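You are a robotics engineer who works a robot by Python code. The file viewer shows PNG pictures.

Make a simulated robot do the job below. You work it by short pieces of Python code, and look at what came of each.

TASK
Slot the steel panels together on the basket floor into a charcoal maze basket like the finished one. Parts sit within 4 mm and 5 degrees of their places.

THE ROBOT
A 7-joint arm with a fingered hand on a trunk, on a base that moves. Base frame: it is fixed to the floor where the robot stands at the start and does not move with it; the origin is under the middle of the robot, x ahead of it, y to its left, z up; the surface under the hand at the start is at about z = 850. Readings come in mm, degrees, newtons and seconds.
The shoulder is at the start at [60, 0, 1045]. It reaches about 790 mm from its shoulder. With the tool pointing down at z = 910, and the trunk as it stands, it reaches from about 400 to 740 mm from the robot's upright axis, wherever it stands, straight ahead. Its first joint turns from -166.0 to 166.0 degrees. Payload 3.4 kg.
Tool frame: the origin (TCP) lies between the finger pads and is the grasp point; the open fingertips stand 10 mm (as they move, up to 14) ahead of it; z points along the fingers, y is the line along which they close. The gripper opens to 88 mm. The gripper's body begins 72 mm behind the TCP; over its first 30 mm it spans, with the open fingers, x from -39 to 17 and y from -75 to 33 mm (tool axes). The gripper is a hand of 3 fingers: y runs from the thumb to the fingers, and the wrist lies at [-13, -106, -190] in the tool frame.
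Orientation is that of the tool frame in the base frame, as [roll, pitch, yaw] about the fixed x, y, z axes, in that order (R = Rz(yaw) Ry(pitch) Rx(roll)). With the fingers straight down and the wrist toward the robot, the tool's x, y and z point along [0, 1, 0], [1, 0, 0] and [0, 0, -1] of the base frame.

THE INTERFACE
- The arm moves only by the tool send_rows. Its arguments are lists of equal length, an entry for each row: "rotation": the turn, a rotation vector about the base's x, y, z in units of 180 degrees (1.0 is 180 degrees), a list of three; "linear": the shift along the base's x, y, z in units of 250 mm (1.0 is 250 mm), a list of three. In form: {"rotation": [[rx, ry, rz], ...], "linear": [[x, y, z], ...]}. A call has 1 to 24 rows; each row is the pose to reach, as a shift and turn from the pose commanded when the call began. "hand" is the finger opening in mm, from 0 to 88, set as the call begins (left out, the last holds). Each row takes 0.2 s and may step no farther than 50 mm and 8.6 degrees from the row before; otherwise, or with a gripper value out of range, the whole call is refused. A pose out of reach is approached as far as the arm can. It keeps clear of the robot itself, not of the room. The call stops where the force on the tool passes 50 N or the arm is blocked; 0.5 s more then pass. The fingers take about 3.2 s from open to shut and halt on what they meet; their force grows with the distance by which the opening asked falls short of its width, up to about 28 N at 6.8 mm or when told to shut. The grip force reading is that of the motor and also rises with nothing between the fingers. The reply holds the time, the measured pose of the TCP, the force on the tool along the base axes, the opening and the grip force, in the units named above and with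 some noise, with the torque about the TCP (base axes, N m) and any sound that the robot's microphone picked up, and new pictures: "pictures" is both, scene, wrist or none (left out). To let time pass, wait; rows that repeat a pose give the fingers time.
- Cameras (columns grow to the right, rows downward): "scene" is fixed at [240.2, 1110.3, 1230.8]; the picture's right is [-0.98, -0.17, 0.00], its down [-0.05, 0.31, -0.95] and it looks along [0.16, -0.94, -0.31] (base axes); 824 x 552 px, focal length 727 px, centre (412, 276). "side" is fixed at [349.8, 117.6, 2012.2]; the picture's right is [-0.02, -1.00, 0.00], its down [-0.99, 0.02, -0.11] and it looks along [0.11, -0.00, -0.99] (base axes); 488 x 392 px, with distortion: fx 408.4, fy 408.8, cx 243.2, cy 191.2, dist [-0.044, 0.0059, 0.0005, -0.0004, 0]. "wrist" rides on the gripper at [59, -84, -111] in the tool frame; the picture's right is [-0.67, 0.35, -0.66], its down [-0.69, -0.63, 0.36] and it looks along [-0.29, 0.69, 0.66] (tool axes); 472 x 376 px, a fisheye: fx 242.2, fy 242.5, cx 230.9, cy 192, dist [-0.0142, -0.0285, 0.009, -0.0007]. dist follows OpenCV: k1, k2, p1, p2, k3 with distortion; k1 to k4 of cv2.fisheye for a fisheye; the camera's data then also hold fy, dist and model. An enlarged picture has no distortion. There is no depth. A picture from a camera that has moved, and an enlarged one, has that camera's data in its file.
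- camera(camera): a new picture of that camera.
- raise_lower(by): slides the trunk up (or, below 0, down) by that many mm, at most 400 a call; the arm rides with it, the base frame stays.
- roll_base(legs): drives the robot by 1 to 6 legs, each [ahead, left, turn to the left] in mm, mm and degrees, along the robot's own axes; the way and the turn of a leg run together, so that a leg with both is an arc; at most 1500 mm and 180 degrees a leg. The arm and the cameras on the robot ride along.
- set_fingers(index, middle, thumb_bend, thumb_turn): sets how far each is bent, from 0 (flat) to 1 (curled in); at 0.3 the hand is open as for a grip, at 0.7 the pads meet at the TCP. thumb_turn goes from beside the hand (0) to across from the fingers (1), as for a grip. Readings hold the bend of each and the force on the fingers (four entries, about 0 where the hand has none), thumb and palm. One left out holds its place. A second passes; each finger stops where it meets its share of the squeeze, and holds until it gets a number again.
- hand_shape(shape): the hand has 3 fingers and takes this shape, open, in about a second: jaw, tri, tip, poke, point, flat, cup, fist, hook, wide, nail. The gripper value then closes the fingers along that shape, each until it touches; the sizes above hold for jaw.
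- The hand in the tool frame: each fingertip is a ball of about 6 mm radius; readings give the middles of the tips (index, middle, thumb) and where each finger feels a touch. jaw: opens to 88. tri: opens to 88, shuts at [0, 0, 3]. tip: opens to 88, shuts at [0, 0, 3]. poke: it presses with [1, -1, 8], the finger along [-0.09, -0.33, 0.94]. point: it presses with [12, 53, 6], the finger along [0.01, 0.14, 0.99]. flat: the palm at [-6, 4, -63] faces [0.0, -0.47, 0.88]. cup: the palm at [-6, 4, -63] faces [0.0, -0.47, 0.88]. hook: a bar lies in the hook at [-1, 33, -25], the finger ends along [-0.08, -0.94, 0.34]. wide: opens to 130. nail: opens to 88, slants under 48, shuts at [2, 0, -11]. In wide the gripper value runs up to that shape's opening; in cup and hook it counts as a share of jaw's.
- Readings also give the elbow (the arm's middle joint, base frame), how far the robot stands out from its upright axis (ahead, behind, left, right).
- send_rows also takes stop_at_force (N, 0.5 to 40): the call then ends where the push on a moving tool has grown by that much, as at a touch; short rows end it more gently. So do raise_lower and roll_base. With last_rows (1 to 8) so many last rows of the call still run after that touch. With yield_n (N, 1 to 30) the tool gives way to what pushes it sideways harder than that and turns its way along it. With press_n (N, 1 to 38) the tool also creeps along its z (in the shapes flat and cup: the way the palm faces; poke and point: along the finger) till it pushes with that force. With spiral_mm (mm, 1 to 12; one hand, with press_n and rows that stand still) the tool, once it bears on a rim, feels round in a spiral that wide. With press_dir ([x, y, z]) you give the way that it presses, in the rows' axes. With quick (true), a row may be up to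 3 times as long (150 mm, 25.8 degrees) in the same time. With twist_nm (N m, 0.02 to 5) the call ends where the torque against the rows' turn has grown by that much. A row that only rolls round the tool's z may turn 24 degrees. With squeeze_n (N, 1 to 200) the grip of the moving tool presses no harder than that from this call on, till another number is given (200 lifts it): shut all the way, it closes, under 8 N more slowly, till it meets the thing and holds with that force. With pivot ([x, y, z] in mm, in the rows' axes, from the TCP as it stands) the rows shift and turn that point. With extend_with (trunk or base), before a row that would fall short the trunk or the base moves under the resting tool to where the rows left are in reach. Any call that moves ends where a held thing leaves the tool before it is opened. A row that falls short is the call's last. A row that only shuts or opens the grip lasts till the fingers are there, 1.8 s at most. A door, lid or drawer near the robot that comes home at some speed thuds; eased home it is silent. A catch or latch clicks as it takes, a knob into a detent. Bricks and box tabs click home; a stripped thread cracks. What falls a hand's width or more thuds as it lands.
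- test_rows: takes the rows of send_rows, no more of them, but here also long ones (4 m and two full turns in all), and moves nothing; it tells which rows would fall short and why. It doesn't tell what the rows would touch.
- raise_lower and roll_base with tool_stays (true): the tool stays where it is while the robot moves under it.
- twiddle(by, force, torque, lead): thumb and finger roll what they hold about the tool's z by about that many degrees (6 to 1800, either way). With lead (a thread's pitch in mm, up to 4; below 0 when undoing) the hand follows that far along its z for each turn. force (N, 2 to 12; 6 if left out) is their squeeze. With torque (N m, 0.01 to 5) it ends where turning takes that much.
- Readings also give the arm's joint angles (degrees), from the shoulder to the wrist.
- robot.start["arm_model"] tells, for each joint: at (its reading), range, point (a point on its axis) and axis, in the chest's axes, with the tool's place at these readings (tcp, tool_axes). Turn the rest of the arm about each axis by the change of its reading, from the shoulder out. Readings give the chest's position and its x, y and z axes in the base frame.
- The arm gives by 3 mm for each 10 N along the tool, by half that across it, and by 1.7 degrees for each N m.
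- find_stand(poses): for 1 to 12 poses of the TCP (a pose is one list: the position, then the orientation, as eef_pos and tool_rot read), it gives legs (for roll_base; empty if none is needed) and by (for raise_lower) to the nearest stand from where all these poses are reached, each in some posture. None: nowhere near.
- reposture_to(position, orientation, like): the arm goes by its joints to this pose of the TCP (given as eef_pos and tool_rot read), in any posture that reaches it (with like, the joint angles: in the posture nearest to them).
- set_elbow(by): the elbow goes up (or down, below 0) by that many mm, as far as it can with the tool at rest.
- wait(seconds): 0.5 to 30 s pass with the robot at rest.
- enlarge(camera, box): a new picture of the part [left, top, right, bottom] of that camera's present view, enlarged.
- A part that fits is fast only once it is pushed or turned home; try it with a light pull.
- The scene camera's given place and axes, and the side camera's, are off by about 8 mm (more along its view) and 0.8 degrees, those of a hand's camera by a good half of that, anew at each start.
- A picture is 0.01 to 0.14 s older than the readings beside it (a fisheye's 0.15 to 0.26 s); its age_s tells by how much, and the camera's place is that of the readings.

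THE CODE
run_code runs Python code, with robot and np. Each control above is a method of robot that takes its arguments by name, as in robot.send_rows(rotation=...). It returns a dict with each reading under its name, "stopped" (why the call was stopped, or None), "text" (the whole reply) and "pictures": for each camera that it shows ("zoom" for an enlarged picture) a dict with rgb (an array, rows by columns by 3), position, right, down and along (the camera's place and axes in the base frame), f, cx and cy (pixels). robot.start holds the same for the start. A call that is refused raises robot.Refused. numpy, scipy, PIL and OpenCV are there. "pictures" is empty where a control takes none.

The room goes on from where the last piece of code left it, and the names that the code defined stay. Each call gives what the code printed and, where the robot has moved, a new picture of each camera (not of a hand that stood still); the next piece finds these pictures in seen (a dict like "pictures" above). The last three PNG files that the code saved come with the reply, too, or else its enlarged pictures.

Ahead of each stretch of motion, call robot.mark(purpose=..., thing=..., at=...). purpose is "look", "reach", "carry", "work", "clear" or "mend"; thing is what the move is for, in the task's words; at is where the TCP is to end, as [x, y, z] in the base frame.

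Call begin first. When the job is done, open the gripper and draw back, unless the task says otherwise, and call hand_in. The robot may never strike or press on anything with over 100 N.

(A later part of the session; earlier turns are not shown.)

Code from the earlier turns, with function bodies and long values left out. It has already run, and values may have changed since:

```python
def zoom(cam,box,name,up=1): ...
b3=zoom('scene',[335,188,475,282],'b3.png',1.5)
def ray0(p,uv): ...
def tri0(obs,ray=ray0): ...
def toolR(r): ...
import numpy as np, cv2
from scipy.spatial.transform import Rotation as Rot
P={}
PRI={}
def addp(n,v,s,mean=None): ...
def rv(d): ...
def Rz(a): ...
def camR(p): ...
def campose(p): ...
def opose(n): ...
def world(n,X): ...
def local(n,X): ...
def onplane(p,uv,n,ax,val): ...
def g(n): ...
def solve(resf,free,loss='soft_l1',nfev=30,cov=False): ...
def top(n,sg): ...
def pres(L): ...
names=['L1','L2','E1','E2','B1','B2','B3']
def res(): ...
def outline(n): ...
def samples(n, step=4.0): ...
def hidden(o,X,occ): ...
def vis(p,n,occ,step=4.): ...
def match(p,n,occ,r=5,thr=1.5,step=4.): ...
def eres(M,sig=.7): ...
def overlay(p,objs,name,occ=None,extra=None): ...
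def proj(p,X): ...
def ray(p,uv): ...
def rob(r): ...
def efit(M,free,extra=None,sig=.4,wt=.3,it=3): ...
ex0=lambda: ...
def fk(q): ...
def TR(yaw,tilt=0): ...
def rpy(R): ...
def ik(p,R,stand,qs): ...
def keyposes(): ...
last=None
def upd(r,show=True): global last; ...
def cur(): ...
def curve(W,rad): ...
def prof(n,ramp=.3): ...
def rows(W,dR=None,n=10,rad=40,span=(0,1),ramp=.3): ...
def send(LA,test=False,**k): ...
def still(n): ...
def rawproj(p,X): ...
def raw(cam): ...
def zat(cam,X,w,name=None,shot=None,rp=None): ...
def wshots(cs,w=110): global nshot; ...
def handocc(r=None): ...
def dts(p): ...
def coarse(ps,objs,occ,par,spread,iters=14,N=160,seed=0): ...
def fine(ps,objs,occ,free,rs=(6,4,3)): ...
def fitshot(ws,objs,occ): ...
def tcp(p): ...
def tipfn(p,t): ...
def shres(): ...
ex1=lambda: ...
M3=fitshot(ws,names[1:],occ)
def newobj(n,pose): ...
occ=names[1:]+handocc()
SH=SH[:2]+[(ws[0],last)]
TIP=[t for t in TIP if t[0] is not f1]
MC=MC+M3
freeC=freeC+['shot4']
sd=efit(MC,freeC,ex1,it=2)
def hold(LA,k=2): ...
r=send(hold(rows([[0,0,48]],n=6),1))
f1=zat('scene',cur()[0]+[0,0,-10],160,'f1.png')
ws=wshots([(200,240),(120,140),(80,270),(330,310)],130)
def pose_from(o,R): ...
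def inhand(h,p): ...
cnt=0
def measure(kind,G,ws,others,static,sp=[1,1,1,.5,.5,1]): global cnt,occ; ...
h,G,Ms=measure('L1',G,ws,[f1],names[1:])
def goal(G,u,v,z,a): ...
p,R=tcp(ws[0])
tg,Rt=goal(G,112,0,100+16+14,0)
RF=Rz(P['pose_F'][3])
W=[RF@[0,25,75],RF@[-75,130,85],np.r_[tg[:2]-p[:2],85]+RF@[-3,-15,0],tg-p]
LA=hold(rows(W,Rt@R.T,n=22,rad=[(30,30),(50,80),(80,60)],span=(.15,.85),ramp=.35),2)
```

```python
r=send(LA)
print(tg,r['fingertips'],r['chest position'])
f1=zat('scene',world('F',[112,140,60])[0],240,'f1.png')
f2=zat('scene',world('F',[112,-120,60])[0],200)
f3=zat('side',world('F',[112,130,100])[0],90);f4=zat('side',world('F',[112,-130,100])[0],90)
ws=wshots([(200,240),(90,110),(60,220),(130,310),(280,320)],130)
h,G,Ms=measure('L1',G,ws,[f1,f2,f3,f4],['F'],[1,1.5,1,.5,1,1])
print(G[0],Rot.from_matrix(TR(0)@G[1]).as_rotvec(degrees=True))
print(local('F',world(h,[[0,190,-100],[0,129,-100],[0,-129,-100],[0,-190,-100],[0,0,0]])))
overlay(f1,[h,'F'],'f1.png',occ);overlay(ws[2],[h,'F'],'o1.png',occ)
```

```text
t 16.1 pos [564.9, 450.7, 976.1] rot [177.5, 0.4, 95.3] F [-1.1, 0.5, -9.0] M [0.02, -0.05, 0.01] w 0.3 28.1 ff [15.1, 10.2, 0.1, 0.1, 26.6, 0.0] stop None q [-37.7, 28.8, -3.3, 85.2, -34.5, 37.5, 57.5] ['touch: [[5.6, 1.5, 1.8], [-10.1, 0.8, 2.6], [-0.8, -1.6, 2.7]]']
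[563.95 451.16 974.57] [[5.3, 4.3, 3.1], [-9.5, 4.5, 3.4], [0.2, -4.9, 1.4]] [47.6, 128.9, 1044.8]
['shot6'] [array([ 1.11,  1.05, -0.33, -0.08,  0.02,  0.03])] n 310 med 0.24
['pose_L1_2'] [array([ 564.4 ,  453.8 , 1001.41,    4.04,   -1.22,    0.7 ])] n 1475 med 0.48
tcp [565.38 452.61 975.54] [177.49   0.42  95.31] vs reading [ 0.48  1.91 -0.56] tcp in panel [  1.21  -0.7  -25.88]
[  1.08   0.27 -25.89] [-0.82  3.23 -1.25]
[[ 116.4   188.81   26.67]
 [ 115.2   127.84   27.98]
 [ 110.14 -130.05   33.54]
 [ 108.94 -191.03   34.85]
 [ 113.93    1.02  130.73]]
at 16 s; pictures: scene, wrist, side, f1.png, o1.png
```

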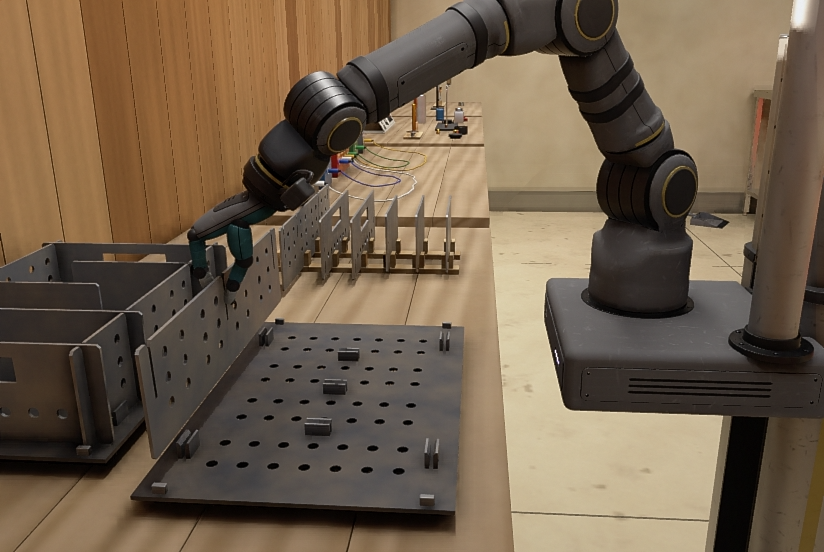

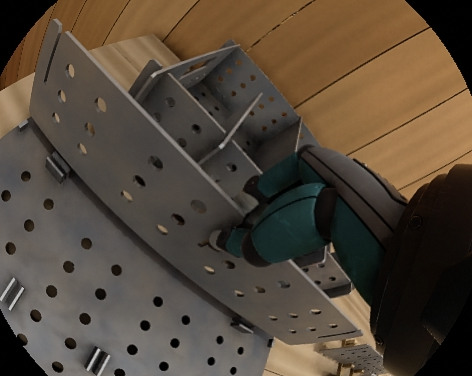

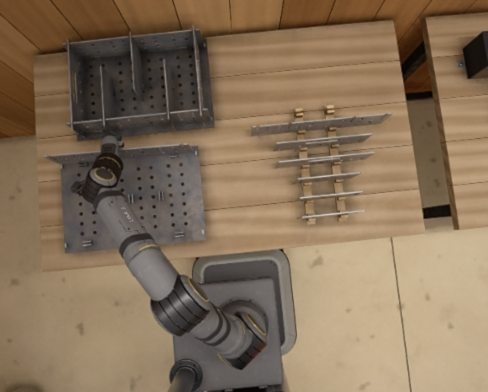

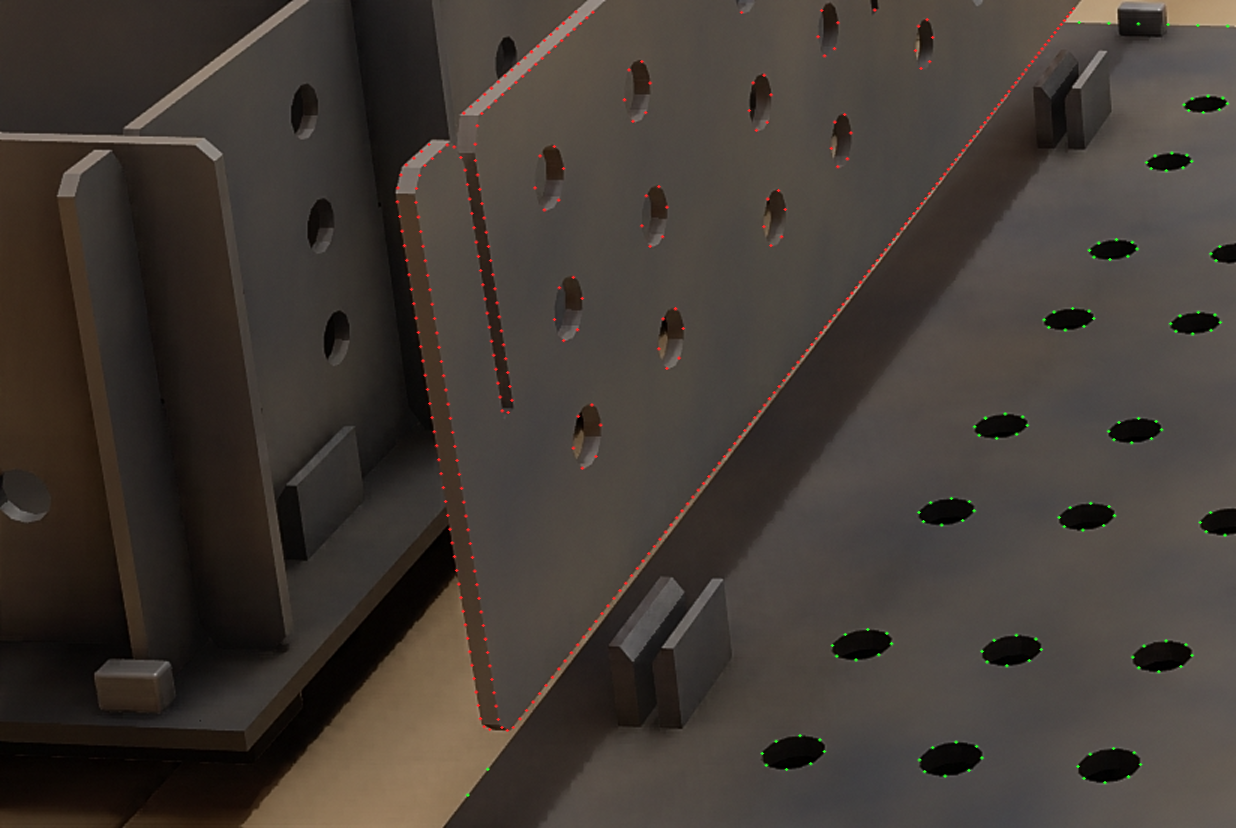

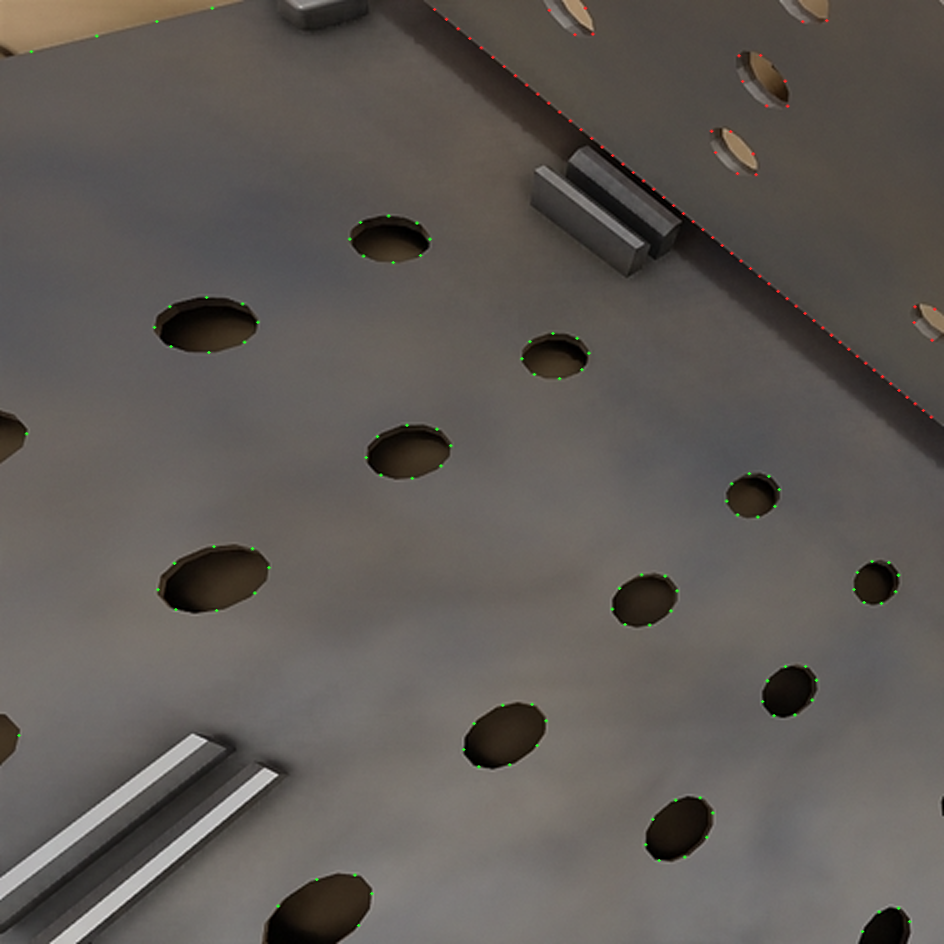

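```python
def report(h):
    Lh={'L':[190,129,-129,-190],'E':[112,-112],'B':[67,-45]}[h[0]]
    print('in hand',G[0],Rot.from_matrix(TR(0)@G[1]).as_rotvec(degrees=True))
    print(local('F',world(h,[[0,s,-100] for s in Lh]+[[0,0,0]])))
def lookL(kind,u,static):
    global f1,ws,h,G
    f1=zat('scene',world('F',[u,140,60])[0],240)
    f2=zat('scene',world('F',[u,-120,60])[0],200)
    f3=zat('side',world('F',[u,130,100])[0],90);f4=zat('side',world('F',[u,-130,100])[0],90)
    ws=wshots([(200,240),(90,110),(60,220),(130,310),(280,320)],130)
    h,G,Ms=measure(kind,G,ws,[f1,f2,f3,f4],static,[1,1.5,1,.5,1,1]);report(h)
    overlay(f1,[h,'F'],'f1.png',occ)
p,R=tcp(ws[0]);tg,Rt=goal(G,112,0,100+16+4.5,0)
r=send(hold(rows([tg-p],Rt@R.T,n=4),2));print(r['fingertips'])
lookL('L1',112,['F'])
```

```text
t 17.3 pos [562.4, 449.5, 964.2] rot [177.1, -0.5, 96.3] F [-0.4, 0.4, -8.5] M [0.02, 0.0, 0.03] w 0.3 27.4 ff [14.2, 11.2, 0.0, 0.0, 26.8, 0.0] stop None q [-37.7, 28.3, -3.8, 88.5, -35.4, 33.6, 58.7] ['touch: [[5.4, 1.6, 2.2], [-9.3, 0.9, 3.1], [-0.5, -2.2, 2.0]]']
[[5.3, 4.3, 3.1], [-8.9, 3.3, 2.8], [0.2, -4.9, 1.4]]
['shot7'] [array([ 1.02,  0.43, -0.1 , -0.02, -0.09,  0.16])] n 306 med 0.22
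['pose_L1_3'] [array([562.  , 450.75, 989.81,   6.81,  -0.08,   0.61])] n 1504 med 0.49
tcp [562.71 449.81 964.35] [177.09  -0.51  96.4 ] vs reading [0.31 0.31 0.15] tcp in panel [  0.86  -0.99 -25.46]
in hand [  1.24   0.7  -25.45] [-0.58  3.52  0.42]
[[ 104.79  187.94   18.83]
 [ 106.53  126.96   18.93]
 [ 113.89 -130.93   19.34]
 [ 115.63 -191.91   19.44]
 [ 111.27   -1.79  119.13]]
at 17 s; pictures: scene, wrist, side, f1.png
```

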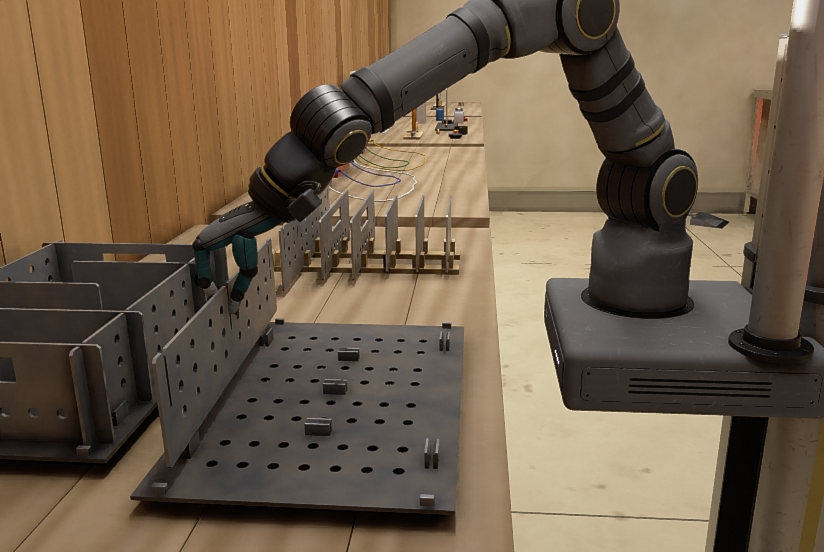

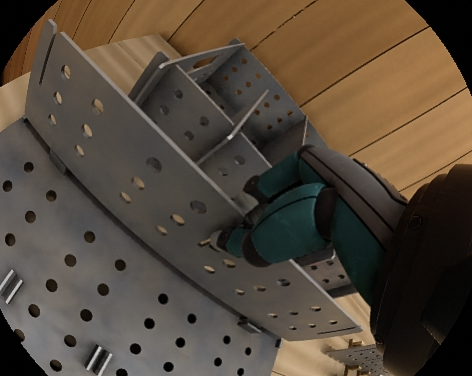

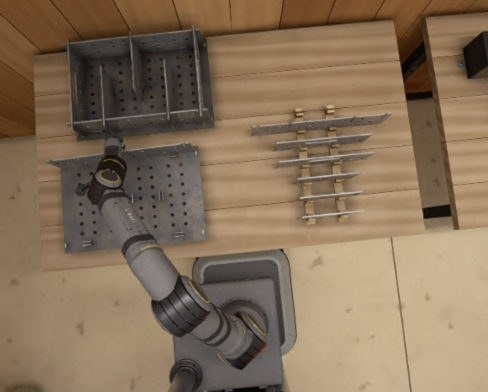

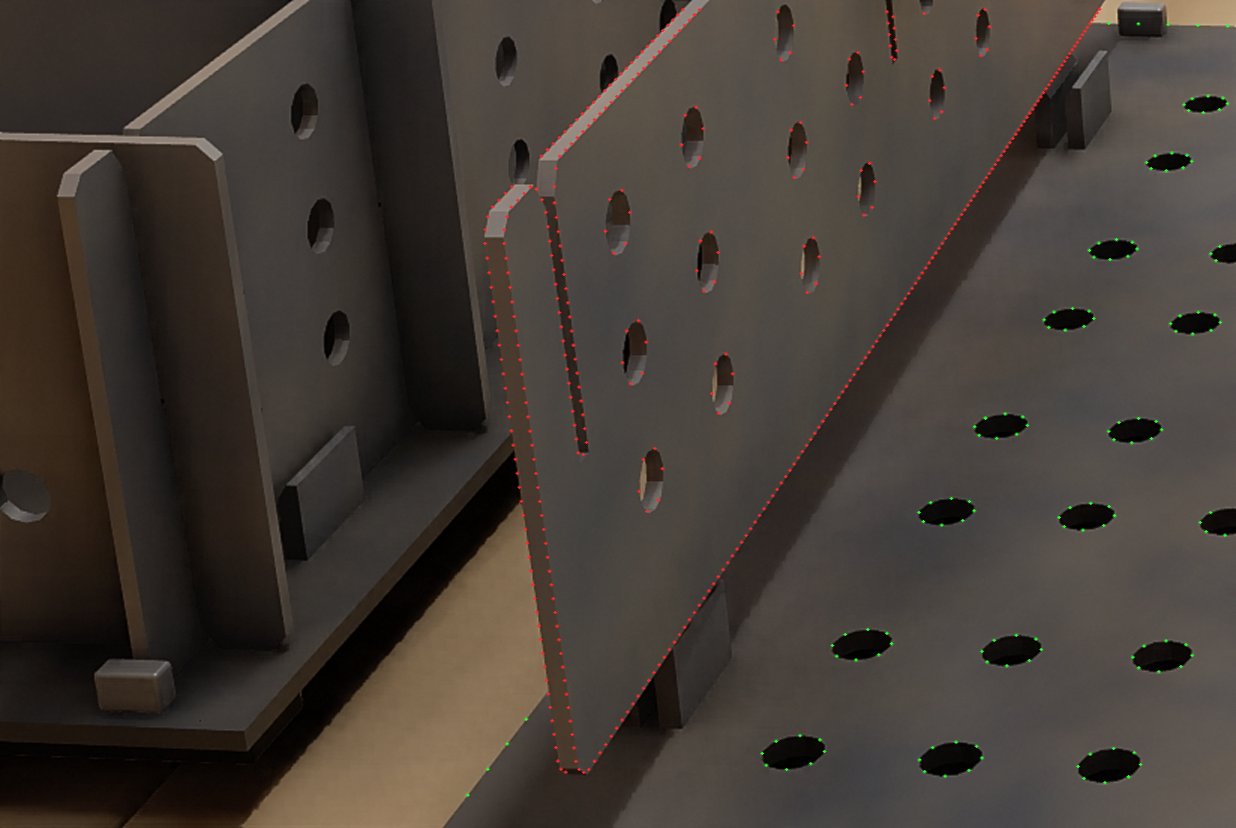

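```python
def quick(h,u,n=3,waitfirst=0):
    out=[]
    for i in range(n):
        if waitfirst: upd(robot.wait(seconds=waitfirst))
        out.append([zat('scene',world('F',[u,140,60])[0],240),zat('side',world('F',[u,-130,100])[0],90)])
    for ps in out:
        k=newobj(h[:2]+'_q',P['pose_'+h]);oc=handocc()
        coarse(ps,[k],oc,'pose_'+k,[.5,.5,.5,1,.4,.6]);fine(ps,[k],oc,['pose_'+k])
quick(h,112,2)
quick(h,112,2,.5)
```

```text
['pose_L1_q'] [array([561.97, 450.97, 989.85,   6.84,  -0.12,   0.69])] n 526 med 0.22
['pose_L1_q'] [array([561.97, 450.97, 989.85,   6.84,  -0.12,   0.69])] n 528 med 0.22
t 17.8 pos [562.3, 449.5, 964.1] rot [177.1, -0.5, 96.3] F [0.9, -0.1, -7.9] M [0.03, -0.02, 0.04] w 0.3 27.9 ff [14.2, 11.1, 0.0, 0.0, 26.7, 0.1] stop None q [-37.7, 28.3, -3.8, 88.5, -35.4, 33.6, 58.7] ['touch: [[4.8, 1.0, 2.3], [-9.1, 1.1, 3.3], [-1.1, -1.7, 1.7]]']
t 18.3 pos [562.3, 449.5, 964.1] rot [177.1, -0.5, 96.3] F [-0.5, 1.0, -7.6] M [-0.02, 0.05, 0.0] w 0.3 27.9 ff [14.2, 11.1, 0.2, 0.1, 26.7, 0.0] stop None q [-37.7, 28.3, -3.8, 88.5, -35.4, 33.6, 58.7] ['touch: [[5.5, 0.8, 2.2], [-8.4, 1.0, 2.9], [-1.1, -1.8, 2.0]]']
['pose_L1_q'] [array([561.98, 451.04, 989.65,   6.91,   0.01,   0.64])] n 525 med 0.25
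['pose_L1_q'] [array([561.87, 451.02, 989.7 ,   6.98,   0.15,   0.6 ])] n 523 med 0.21
at 18 s; pictures: scene, wrist, side, 133_zoom.png, 136_zoom.png, 138_zoom.png
```

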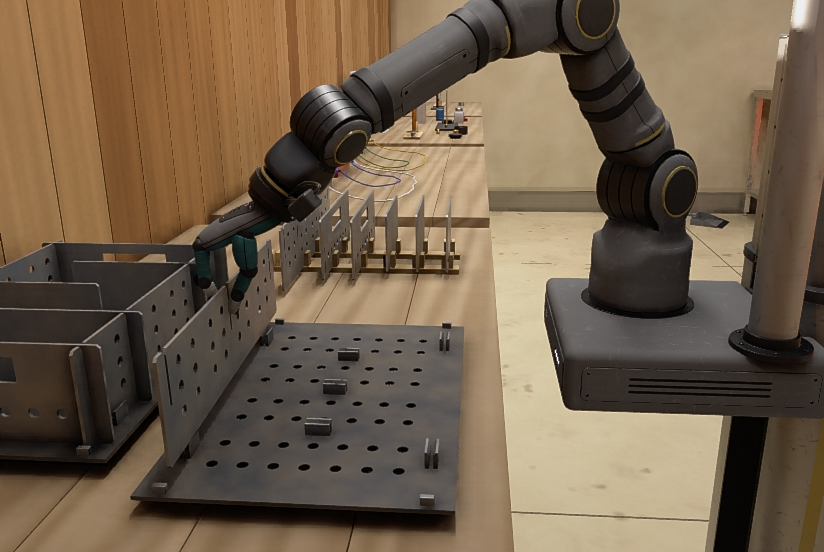

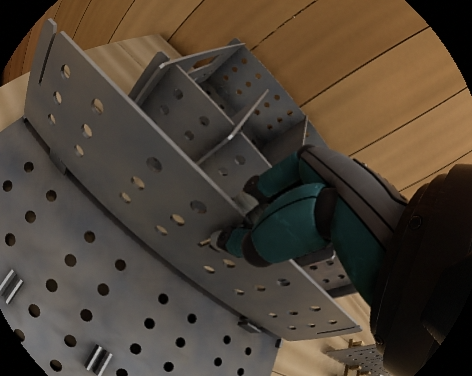

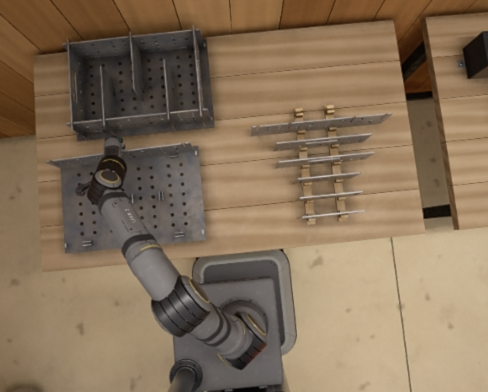

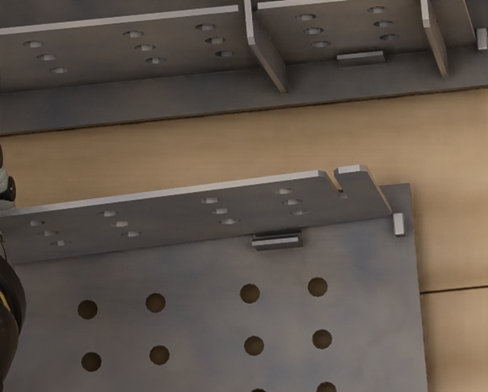

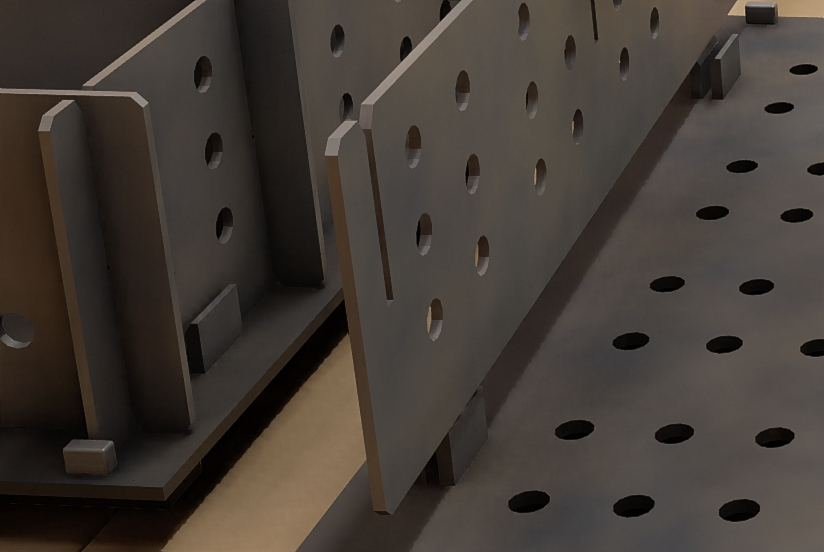

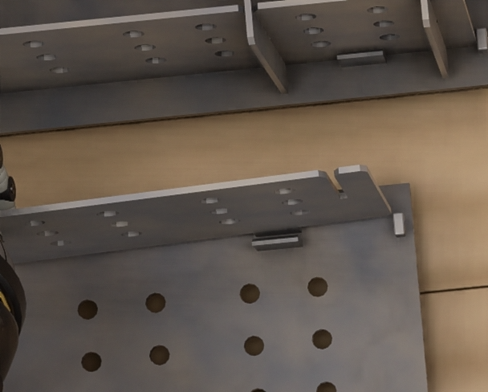

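```python
G=inhand('L1_q',ws[0])
p,R=tcp(ws[0]);tg,Rt=goal(G,112,0,100+16+3,0)
print(tg-p,Rot.from_matrix(Rt@R.T).as_rotvec(degrees=True))
r=send(hold(rows([tg-p],Rt@R.T,n=6,ramp=.5),2));print(r['fingertips'])
lookL('L1',112,['F'])
```

```text
[ 0.93  1.52 -0.  ] [-0.08 -0.61 -1.81]
t 20.0 pos [563.9, 451.7, 963.8] rot [176.1, -0.6, 94.8] F [-0.3, 0.0, -8.3] M [0.02, 0.01, 0.0] w 0.3 28.2 ff [14.4, 10.8, 0.0, 0.1, 26.7, 0.0] stop None q [-39.6, 28.9, -5.4, 88.1, -37.1, 33.9, 62.2] ['touch: [[5.4, 0.7, 2.0], [-9.4, 0.7, 2.4], [-0.8, -2.1, 1.9]]']
[[5.3, 4.3, 3.1], [-8.9, 3.3, 2.8], [0.2, -4.9, 1.4]]
['shot8'] [array([0.99, 0.66, 0.65, 0.04, 0.02, 0.05])] n 289 med 0.25
['pose_L1_4'] [array([563.05, 453.54, 990.01,   5.71,   0.13,  -0.33])] n 1344 med 0.56
tcp [563.79 452.44 964.26] [176.06  -0.56  94.81] vs reading [-0.11  0.74  0.46] tcp in panel [  0.48  -1.22 -25.75]
in hand [  1.41   1.12 -25.72] [-0.39  3.61  0.92]
[[ 111.36  191.1    19.73]
 [ 111.93  130.1    19.6 ]
 [ 114.36 -127.89   19.05]
 [ 114.93 -188.88   18.92]
 [ 112.57    0.89  119.32]]
at 20 s; pictures: scene, wrist, side, f1.png
```

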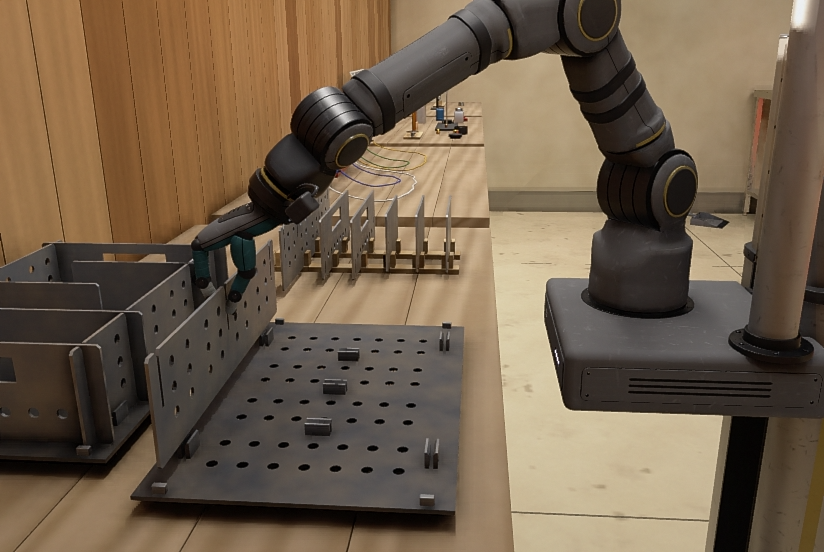

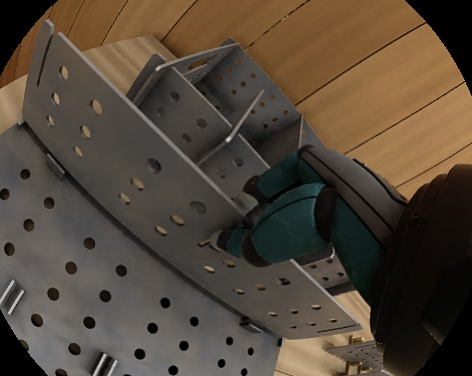

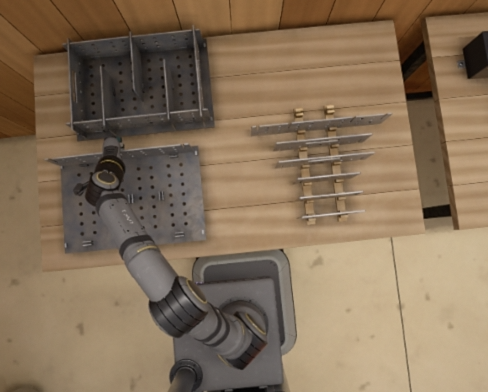

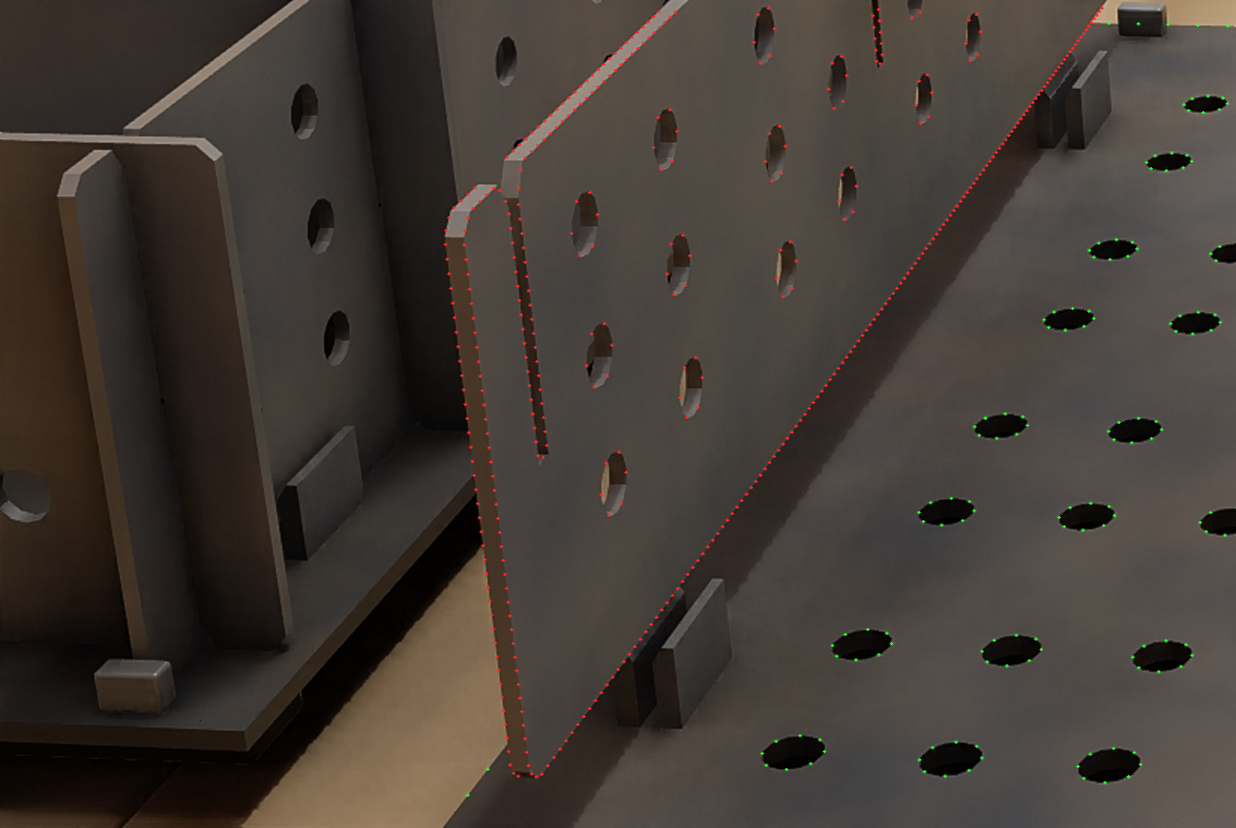

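```python
p,R=tcp(ws[0]);tg,Rt=goal(G,112,0,100,0)
d=tg-p;w=Rot.from_matrix(Rt@R.T).as_rotvec(degrees=True);print(d,w)
fr=np.array([.2,.6,.9,1,1,1,1,1,1,1,1]);dz=np.array([.2,.6,1.2,2.2,4,6.5,9.5,12.5,15.5,18.5,21])
r=send((np.c_[fr*d[0]*.9,fr*d[1]*.9,-dz],fr[:,None]*w),stop_at_force=9);print(r['fingertips'])
lookL('L1',112,['F'])
```

```text
[ -0.64  -1.01 -19.32] [-0.16  0.32 -0.54]
t 22.8 pos [562.8, 450.3, 947.9] rot [176.4, -0.3, 94.4] F [0.0, 1.7, 1.3] M [-0.02, -0.02, 0.01] w 0.3 27.6 ff [14.4, 12.1, 0.0, 0.1, 28.1, 0.0] stop None q [-40.5, 30.4, -6.4, 89.0, -38.1, 32.4, 64.5] ['touch: [[5.2, 1.7, 2.9], [-9.0, 0.8, 3.0], [0.0, -1.7, 1.9]]']
[[5.3, 4.3, 3.1], [-8.9, 3.3, 2.8], [0.2, -4.9, 1.4]]
['shot9'] [array([ 1.14, -0.38,  1.  ,  0.11, -0.04,  0.02])] n 288 med 0.25
['pose_L1_5'] [array([561.27, 452.56, 973.62,   5.15,  -0.91,  -0.63])] n 1449 med 0.24
tcp [562.51 450.84 947.7 ] [176.47  -0.43  94.34] vs reading [-0.29  0.54 -0.2 ] tcp in panel [  0.79  -1.42 -25.96]
in hand [  2.01   0.5  -25.92] [-1.31  2.9   0.86]
[[ 111.9   188.44   -0.11]
 [ 111.87  127.44    0.87]
 [ 111.75 -130.52    5.03]
 [ 111.73 -191.51    6.02]
 [ 110.71    0.07  102.93]]
at 23 s; pictures: scene, wrist, side, f1.png
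```

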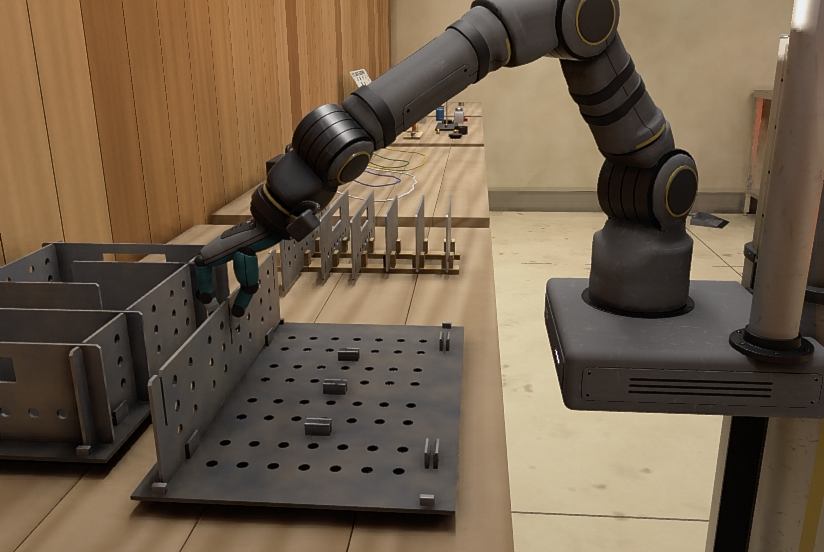

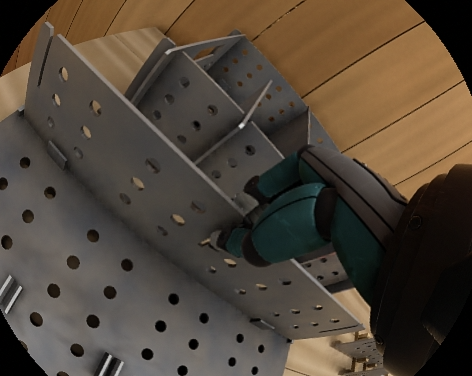

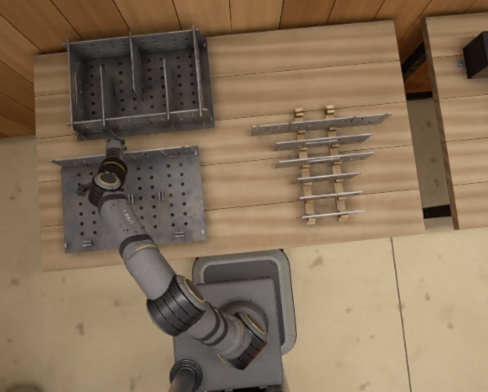

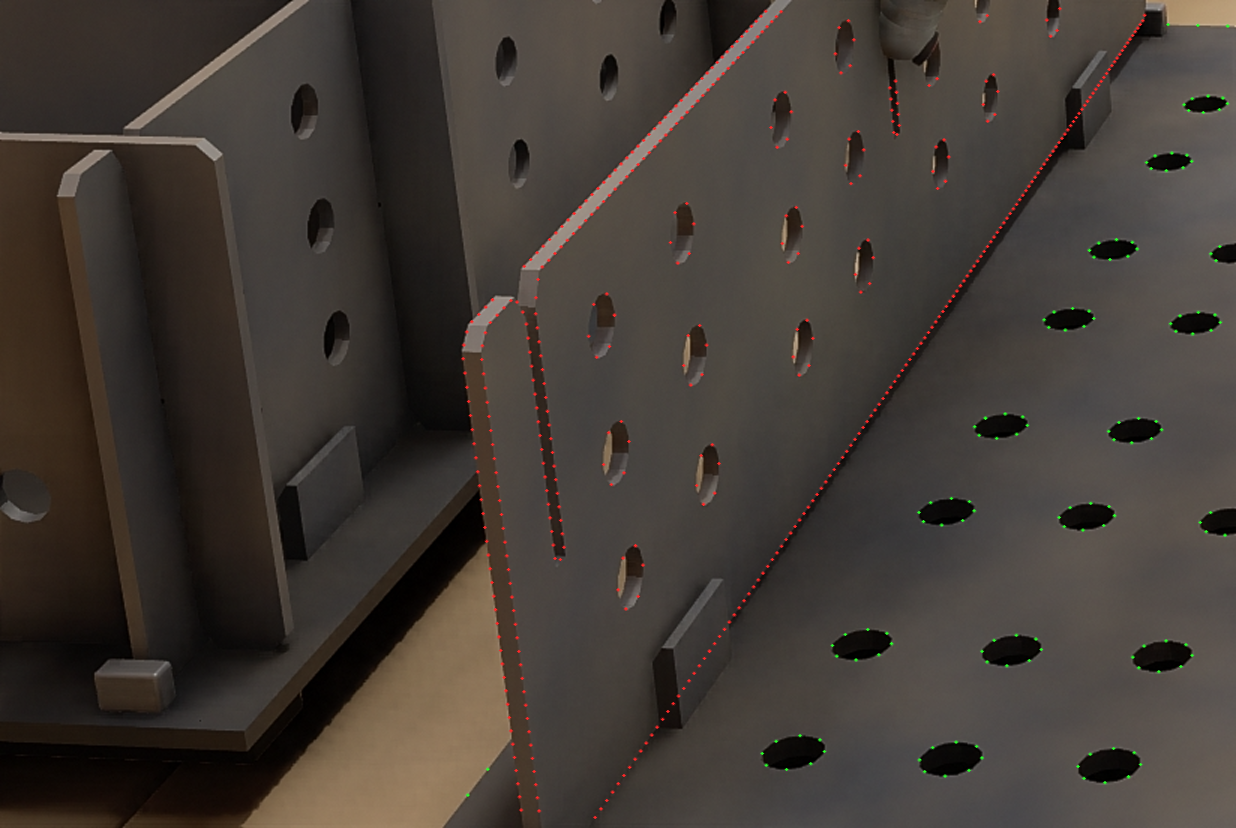

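```python
L=np.array([RF@x for x in [[.1,.7,.3],[.3,1.5,0],[.4,1.9,-1],[.5,1.6,-2.2],[.5,1.1,-3.2],[.5,1.1,-3.2]]])
r=send((L,np.zeros_like(L)),stop_at_force=12)
lookL('L1',112,['F'])
```

```text
t 24.2 pos [563.7, 450.1, 944.7] rot [176.4, -0.3, 94.3] F [0.7, -3.2, 2.5] M [0.02, -0.01, 0.01] w 0.3 28.6 ff [14.7, 11.7, 0.0, 0.1, 28.9, 0.1] stop None q [-40.6, 31.0, -6.5, 88.7, -38.2, 32.2, 64.8] ['touch: [[5.0, 1.4, 1.6], [-9.3, 0.3, 2.9], [0.1, -2.1, 2.0]]']
['shot10'] [array([ 0.44,  0.9 , -0.54,  0.02,  0.04,  0.01])] n 281 med 0.24
['pose_L1_6'] [array([562.5 , 452.68, 970.69,   5.11,   0.01,   0.02])] n 1449 med 0.23
tcp [563.57 451.64 944.51] [176.51  -0.4   94.27] vs reading [-0.13  1.54 -0.19] tcp in panel [  0.98  -1.14 -26.17]
in hand [  1.3    0.61 -26.18] [-0.37  3.52  0.86]
[[ 112.09  190.07   -0.01]
 [ 112.03  129.07   -0.01]
 [ 111.78 -128.93    0.01]
 [ 111.72 -189.93    0.02]
 [ 111.94    0.08  100.  ]]
at 24 s; pictures: scene, wrist, side, f1.png
```

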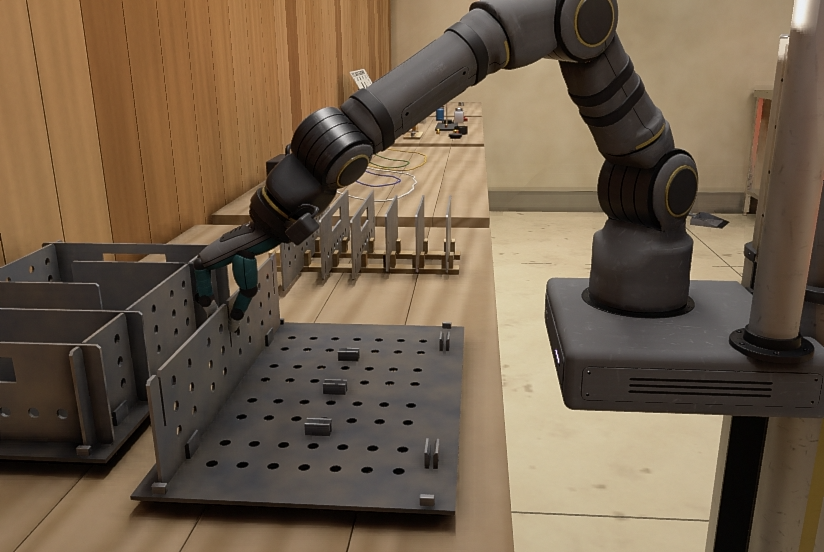

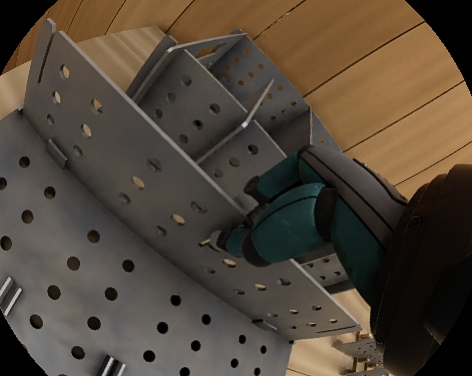

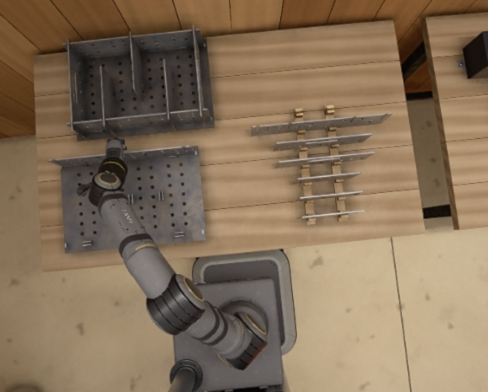

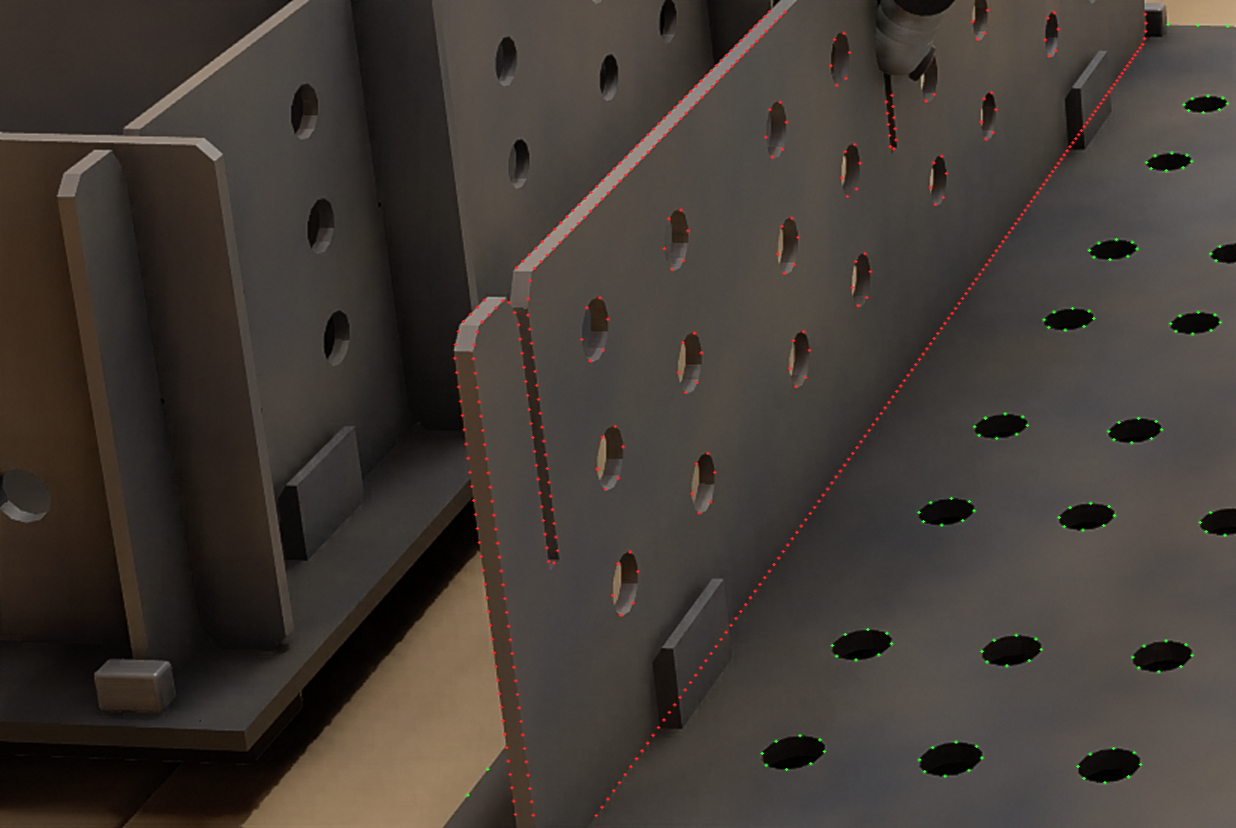

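```python
newobj('L1p',P['pose_'+h])
p,R=tcp(ws[0])
robot.mark(purpose='clear',thing='far long side panel',at=(p+[0,0,60]).tolist())
r=send(still(1),hand=24)
def reach(n,s,hh,label,nrow=20,top=1030,yaw=0):
    p,R=cur();p=p+[0,.8,0];tg=world(n,[.8,s,hh])[0]
    robot.mark(purpose='reach',thing=label,at=tg.tolist())
    W=[[0,0,top-p[2]],np.r_[tg[:2],top]-p,tg-p]
    LA=hold(rows(W,TR(P['pose_'+n][3]+yaw)@R.T,n=nrow,rad=[(top-985,110),(110,top-978)],span=(.25,.78),ramp=.42),2)
    return tg,LA
tg,LA=reach('L2',-.5,-23,'near long side panel',22,1035)
print(local('F',cur()[0]+LA[0]).round(),np.linalg.norm(np.diff(LA[0],axis=0),axis=1).max())
r=send(LA)
ws=wshots([(200,240),(120,140),(80,270),(330,310)],130)
occ=names[1:]+handocc();fitshot(ws,names[1:],occ)
print(tg,tcp(ws[0])[0],np.array(rpy(tcp(ws[0])[1])),local('L2',tcp(ws[0])[0]))
f1=zat('scene',cur()[0]+[0,0,0],140,'f1.png')
```

```text
t 27.4 pos [563.8, 450.8, 946.4] rot [176.7, -0.4, 94.3] F [0.1, -0.6, -0.2] M [0.0, -0.01, 0.0] w 25.3 0.0 ff [0.0, 0.0, 0.0, 0.0, 0.1, 0.1] stop None q [-40.4, 30.9, -6.4, 88.7, -38.1, 32.3, 64.5] []
[[ 113.   -2.   79.]
 [ 113.   -2.   91.]
 [ 113.   -2.  109.]
 [ 113.   -6.  133.]
 [ 115.  -29.  152.]
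 [ 117.  -63.  161.]
 [ 120. -102.  164.]
 [ 123. -144.  164.]
 [ 126. -188.  164.]
 [ 129. -232.  164.]
 [ 132. -276.  164.]
 [ 135. -319.  164.]
 [ 138. -363.  164.]
 [ 141. -407.  164.]
 [ 144. -449.  164.]
 [ 146. -488.  160.]
 [ 149. -521.  148.]
 [ 150. -540.  125.]
 [ 150. -544.  101.]
 [ 150. -544.   83.]
 [ 150. -544.   72.]
 [ 150. -544.   68.]
 [ 150. -544.   68.]
 [ 150. -544.   68.]] 43.96978562249469
t 33.0 pos [649.6, -82.9, 933.4] rot [179.7, -0.2, 95.1] F [-0.2, -0.3, -0.1] M [0.0, 0.02, 0.0] w 25.5 0.1 ff [0.0, 0.0, 0.0, 0.1, 0.1, 0.1] stop None q [36.5, 42.6, 4.0, 70.9, 28.7, 38.3, -52.3] []
['shot11'] [array([-0.07,  0.39,  1.32, -0.01, -0.  ,  0.08])] n 806 med 0.2
[649.59 -84.65 938.71] [649.76 -84.42 933.28] [179.66  -0.19  95.02] [[  0.99  -0.28 -28.43]]
at 33 s; pictures: scene, wrist, side, f1.png
```

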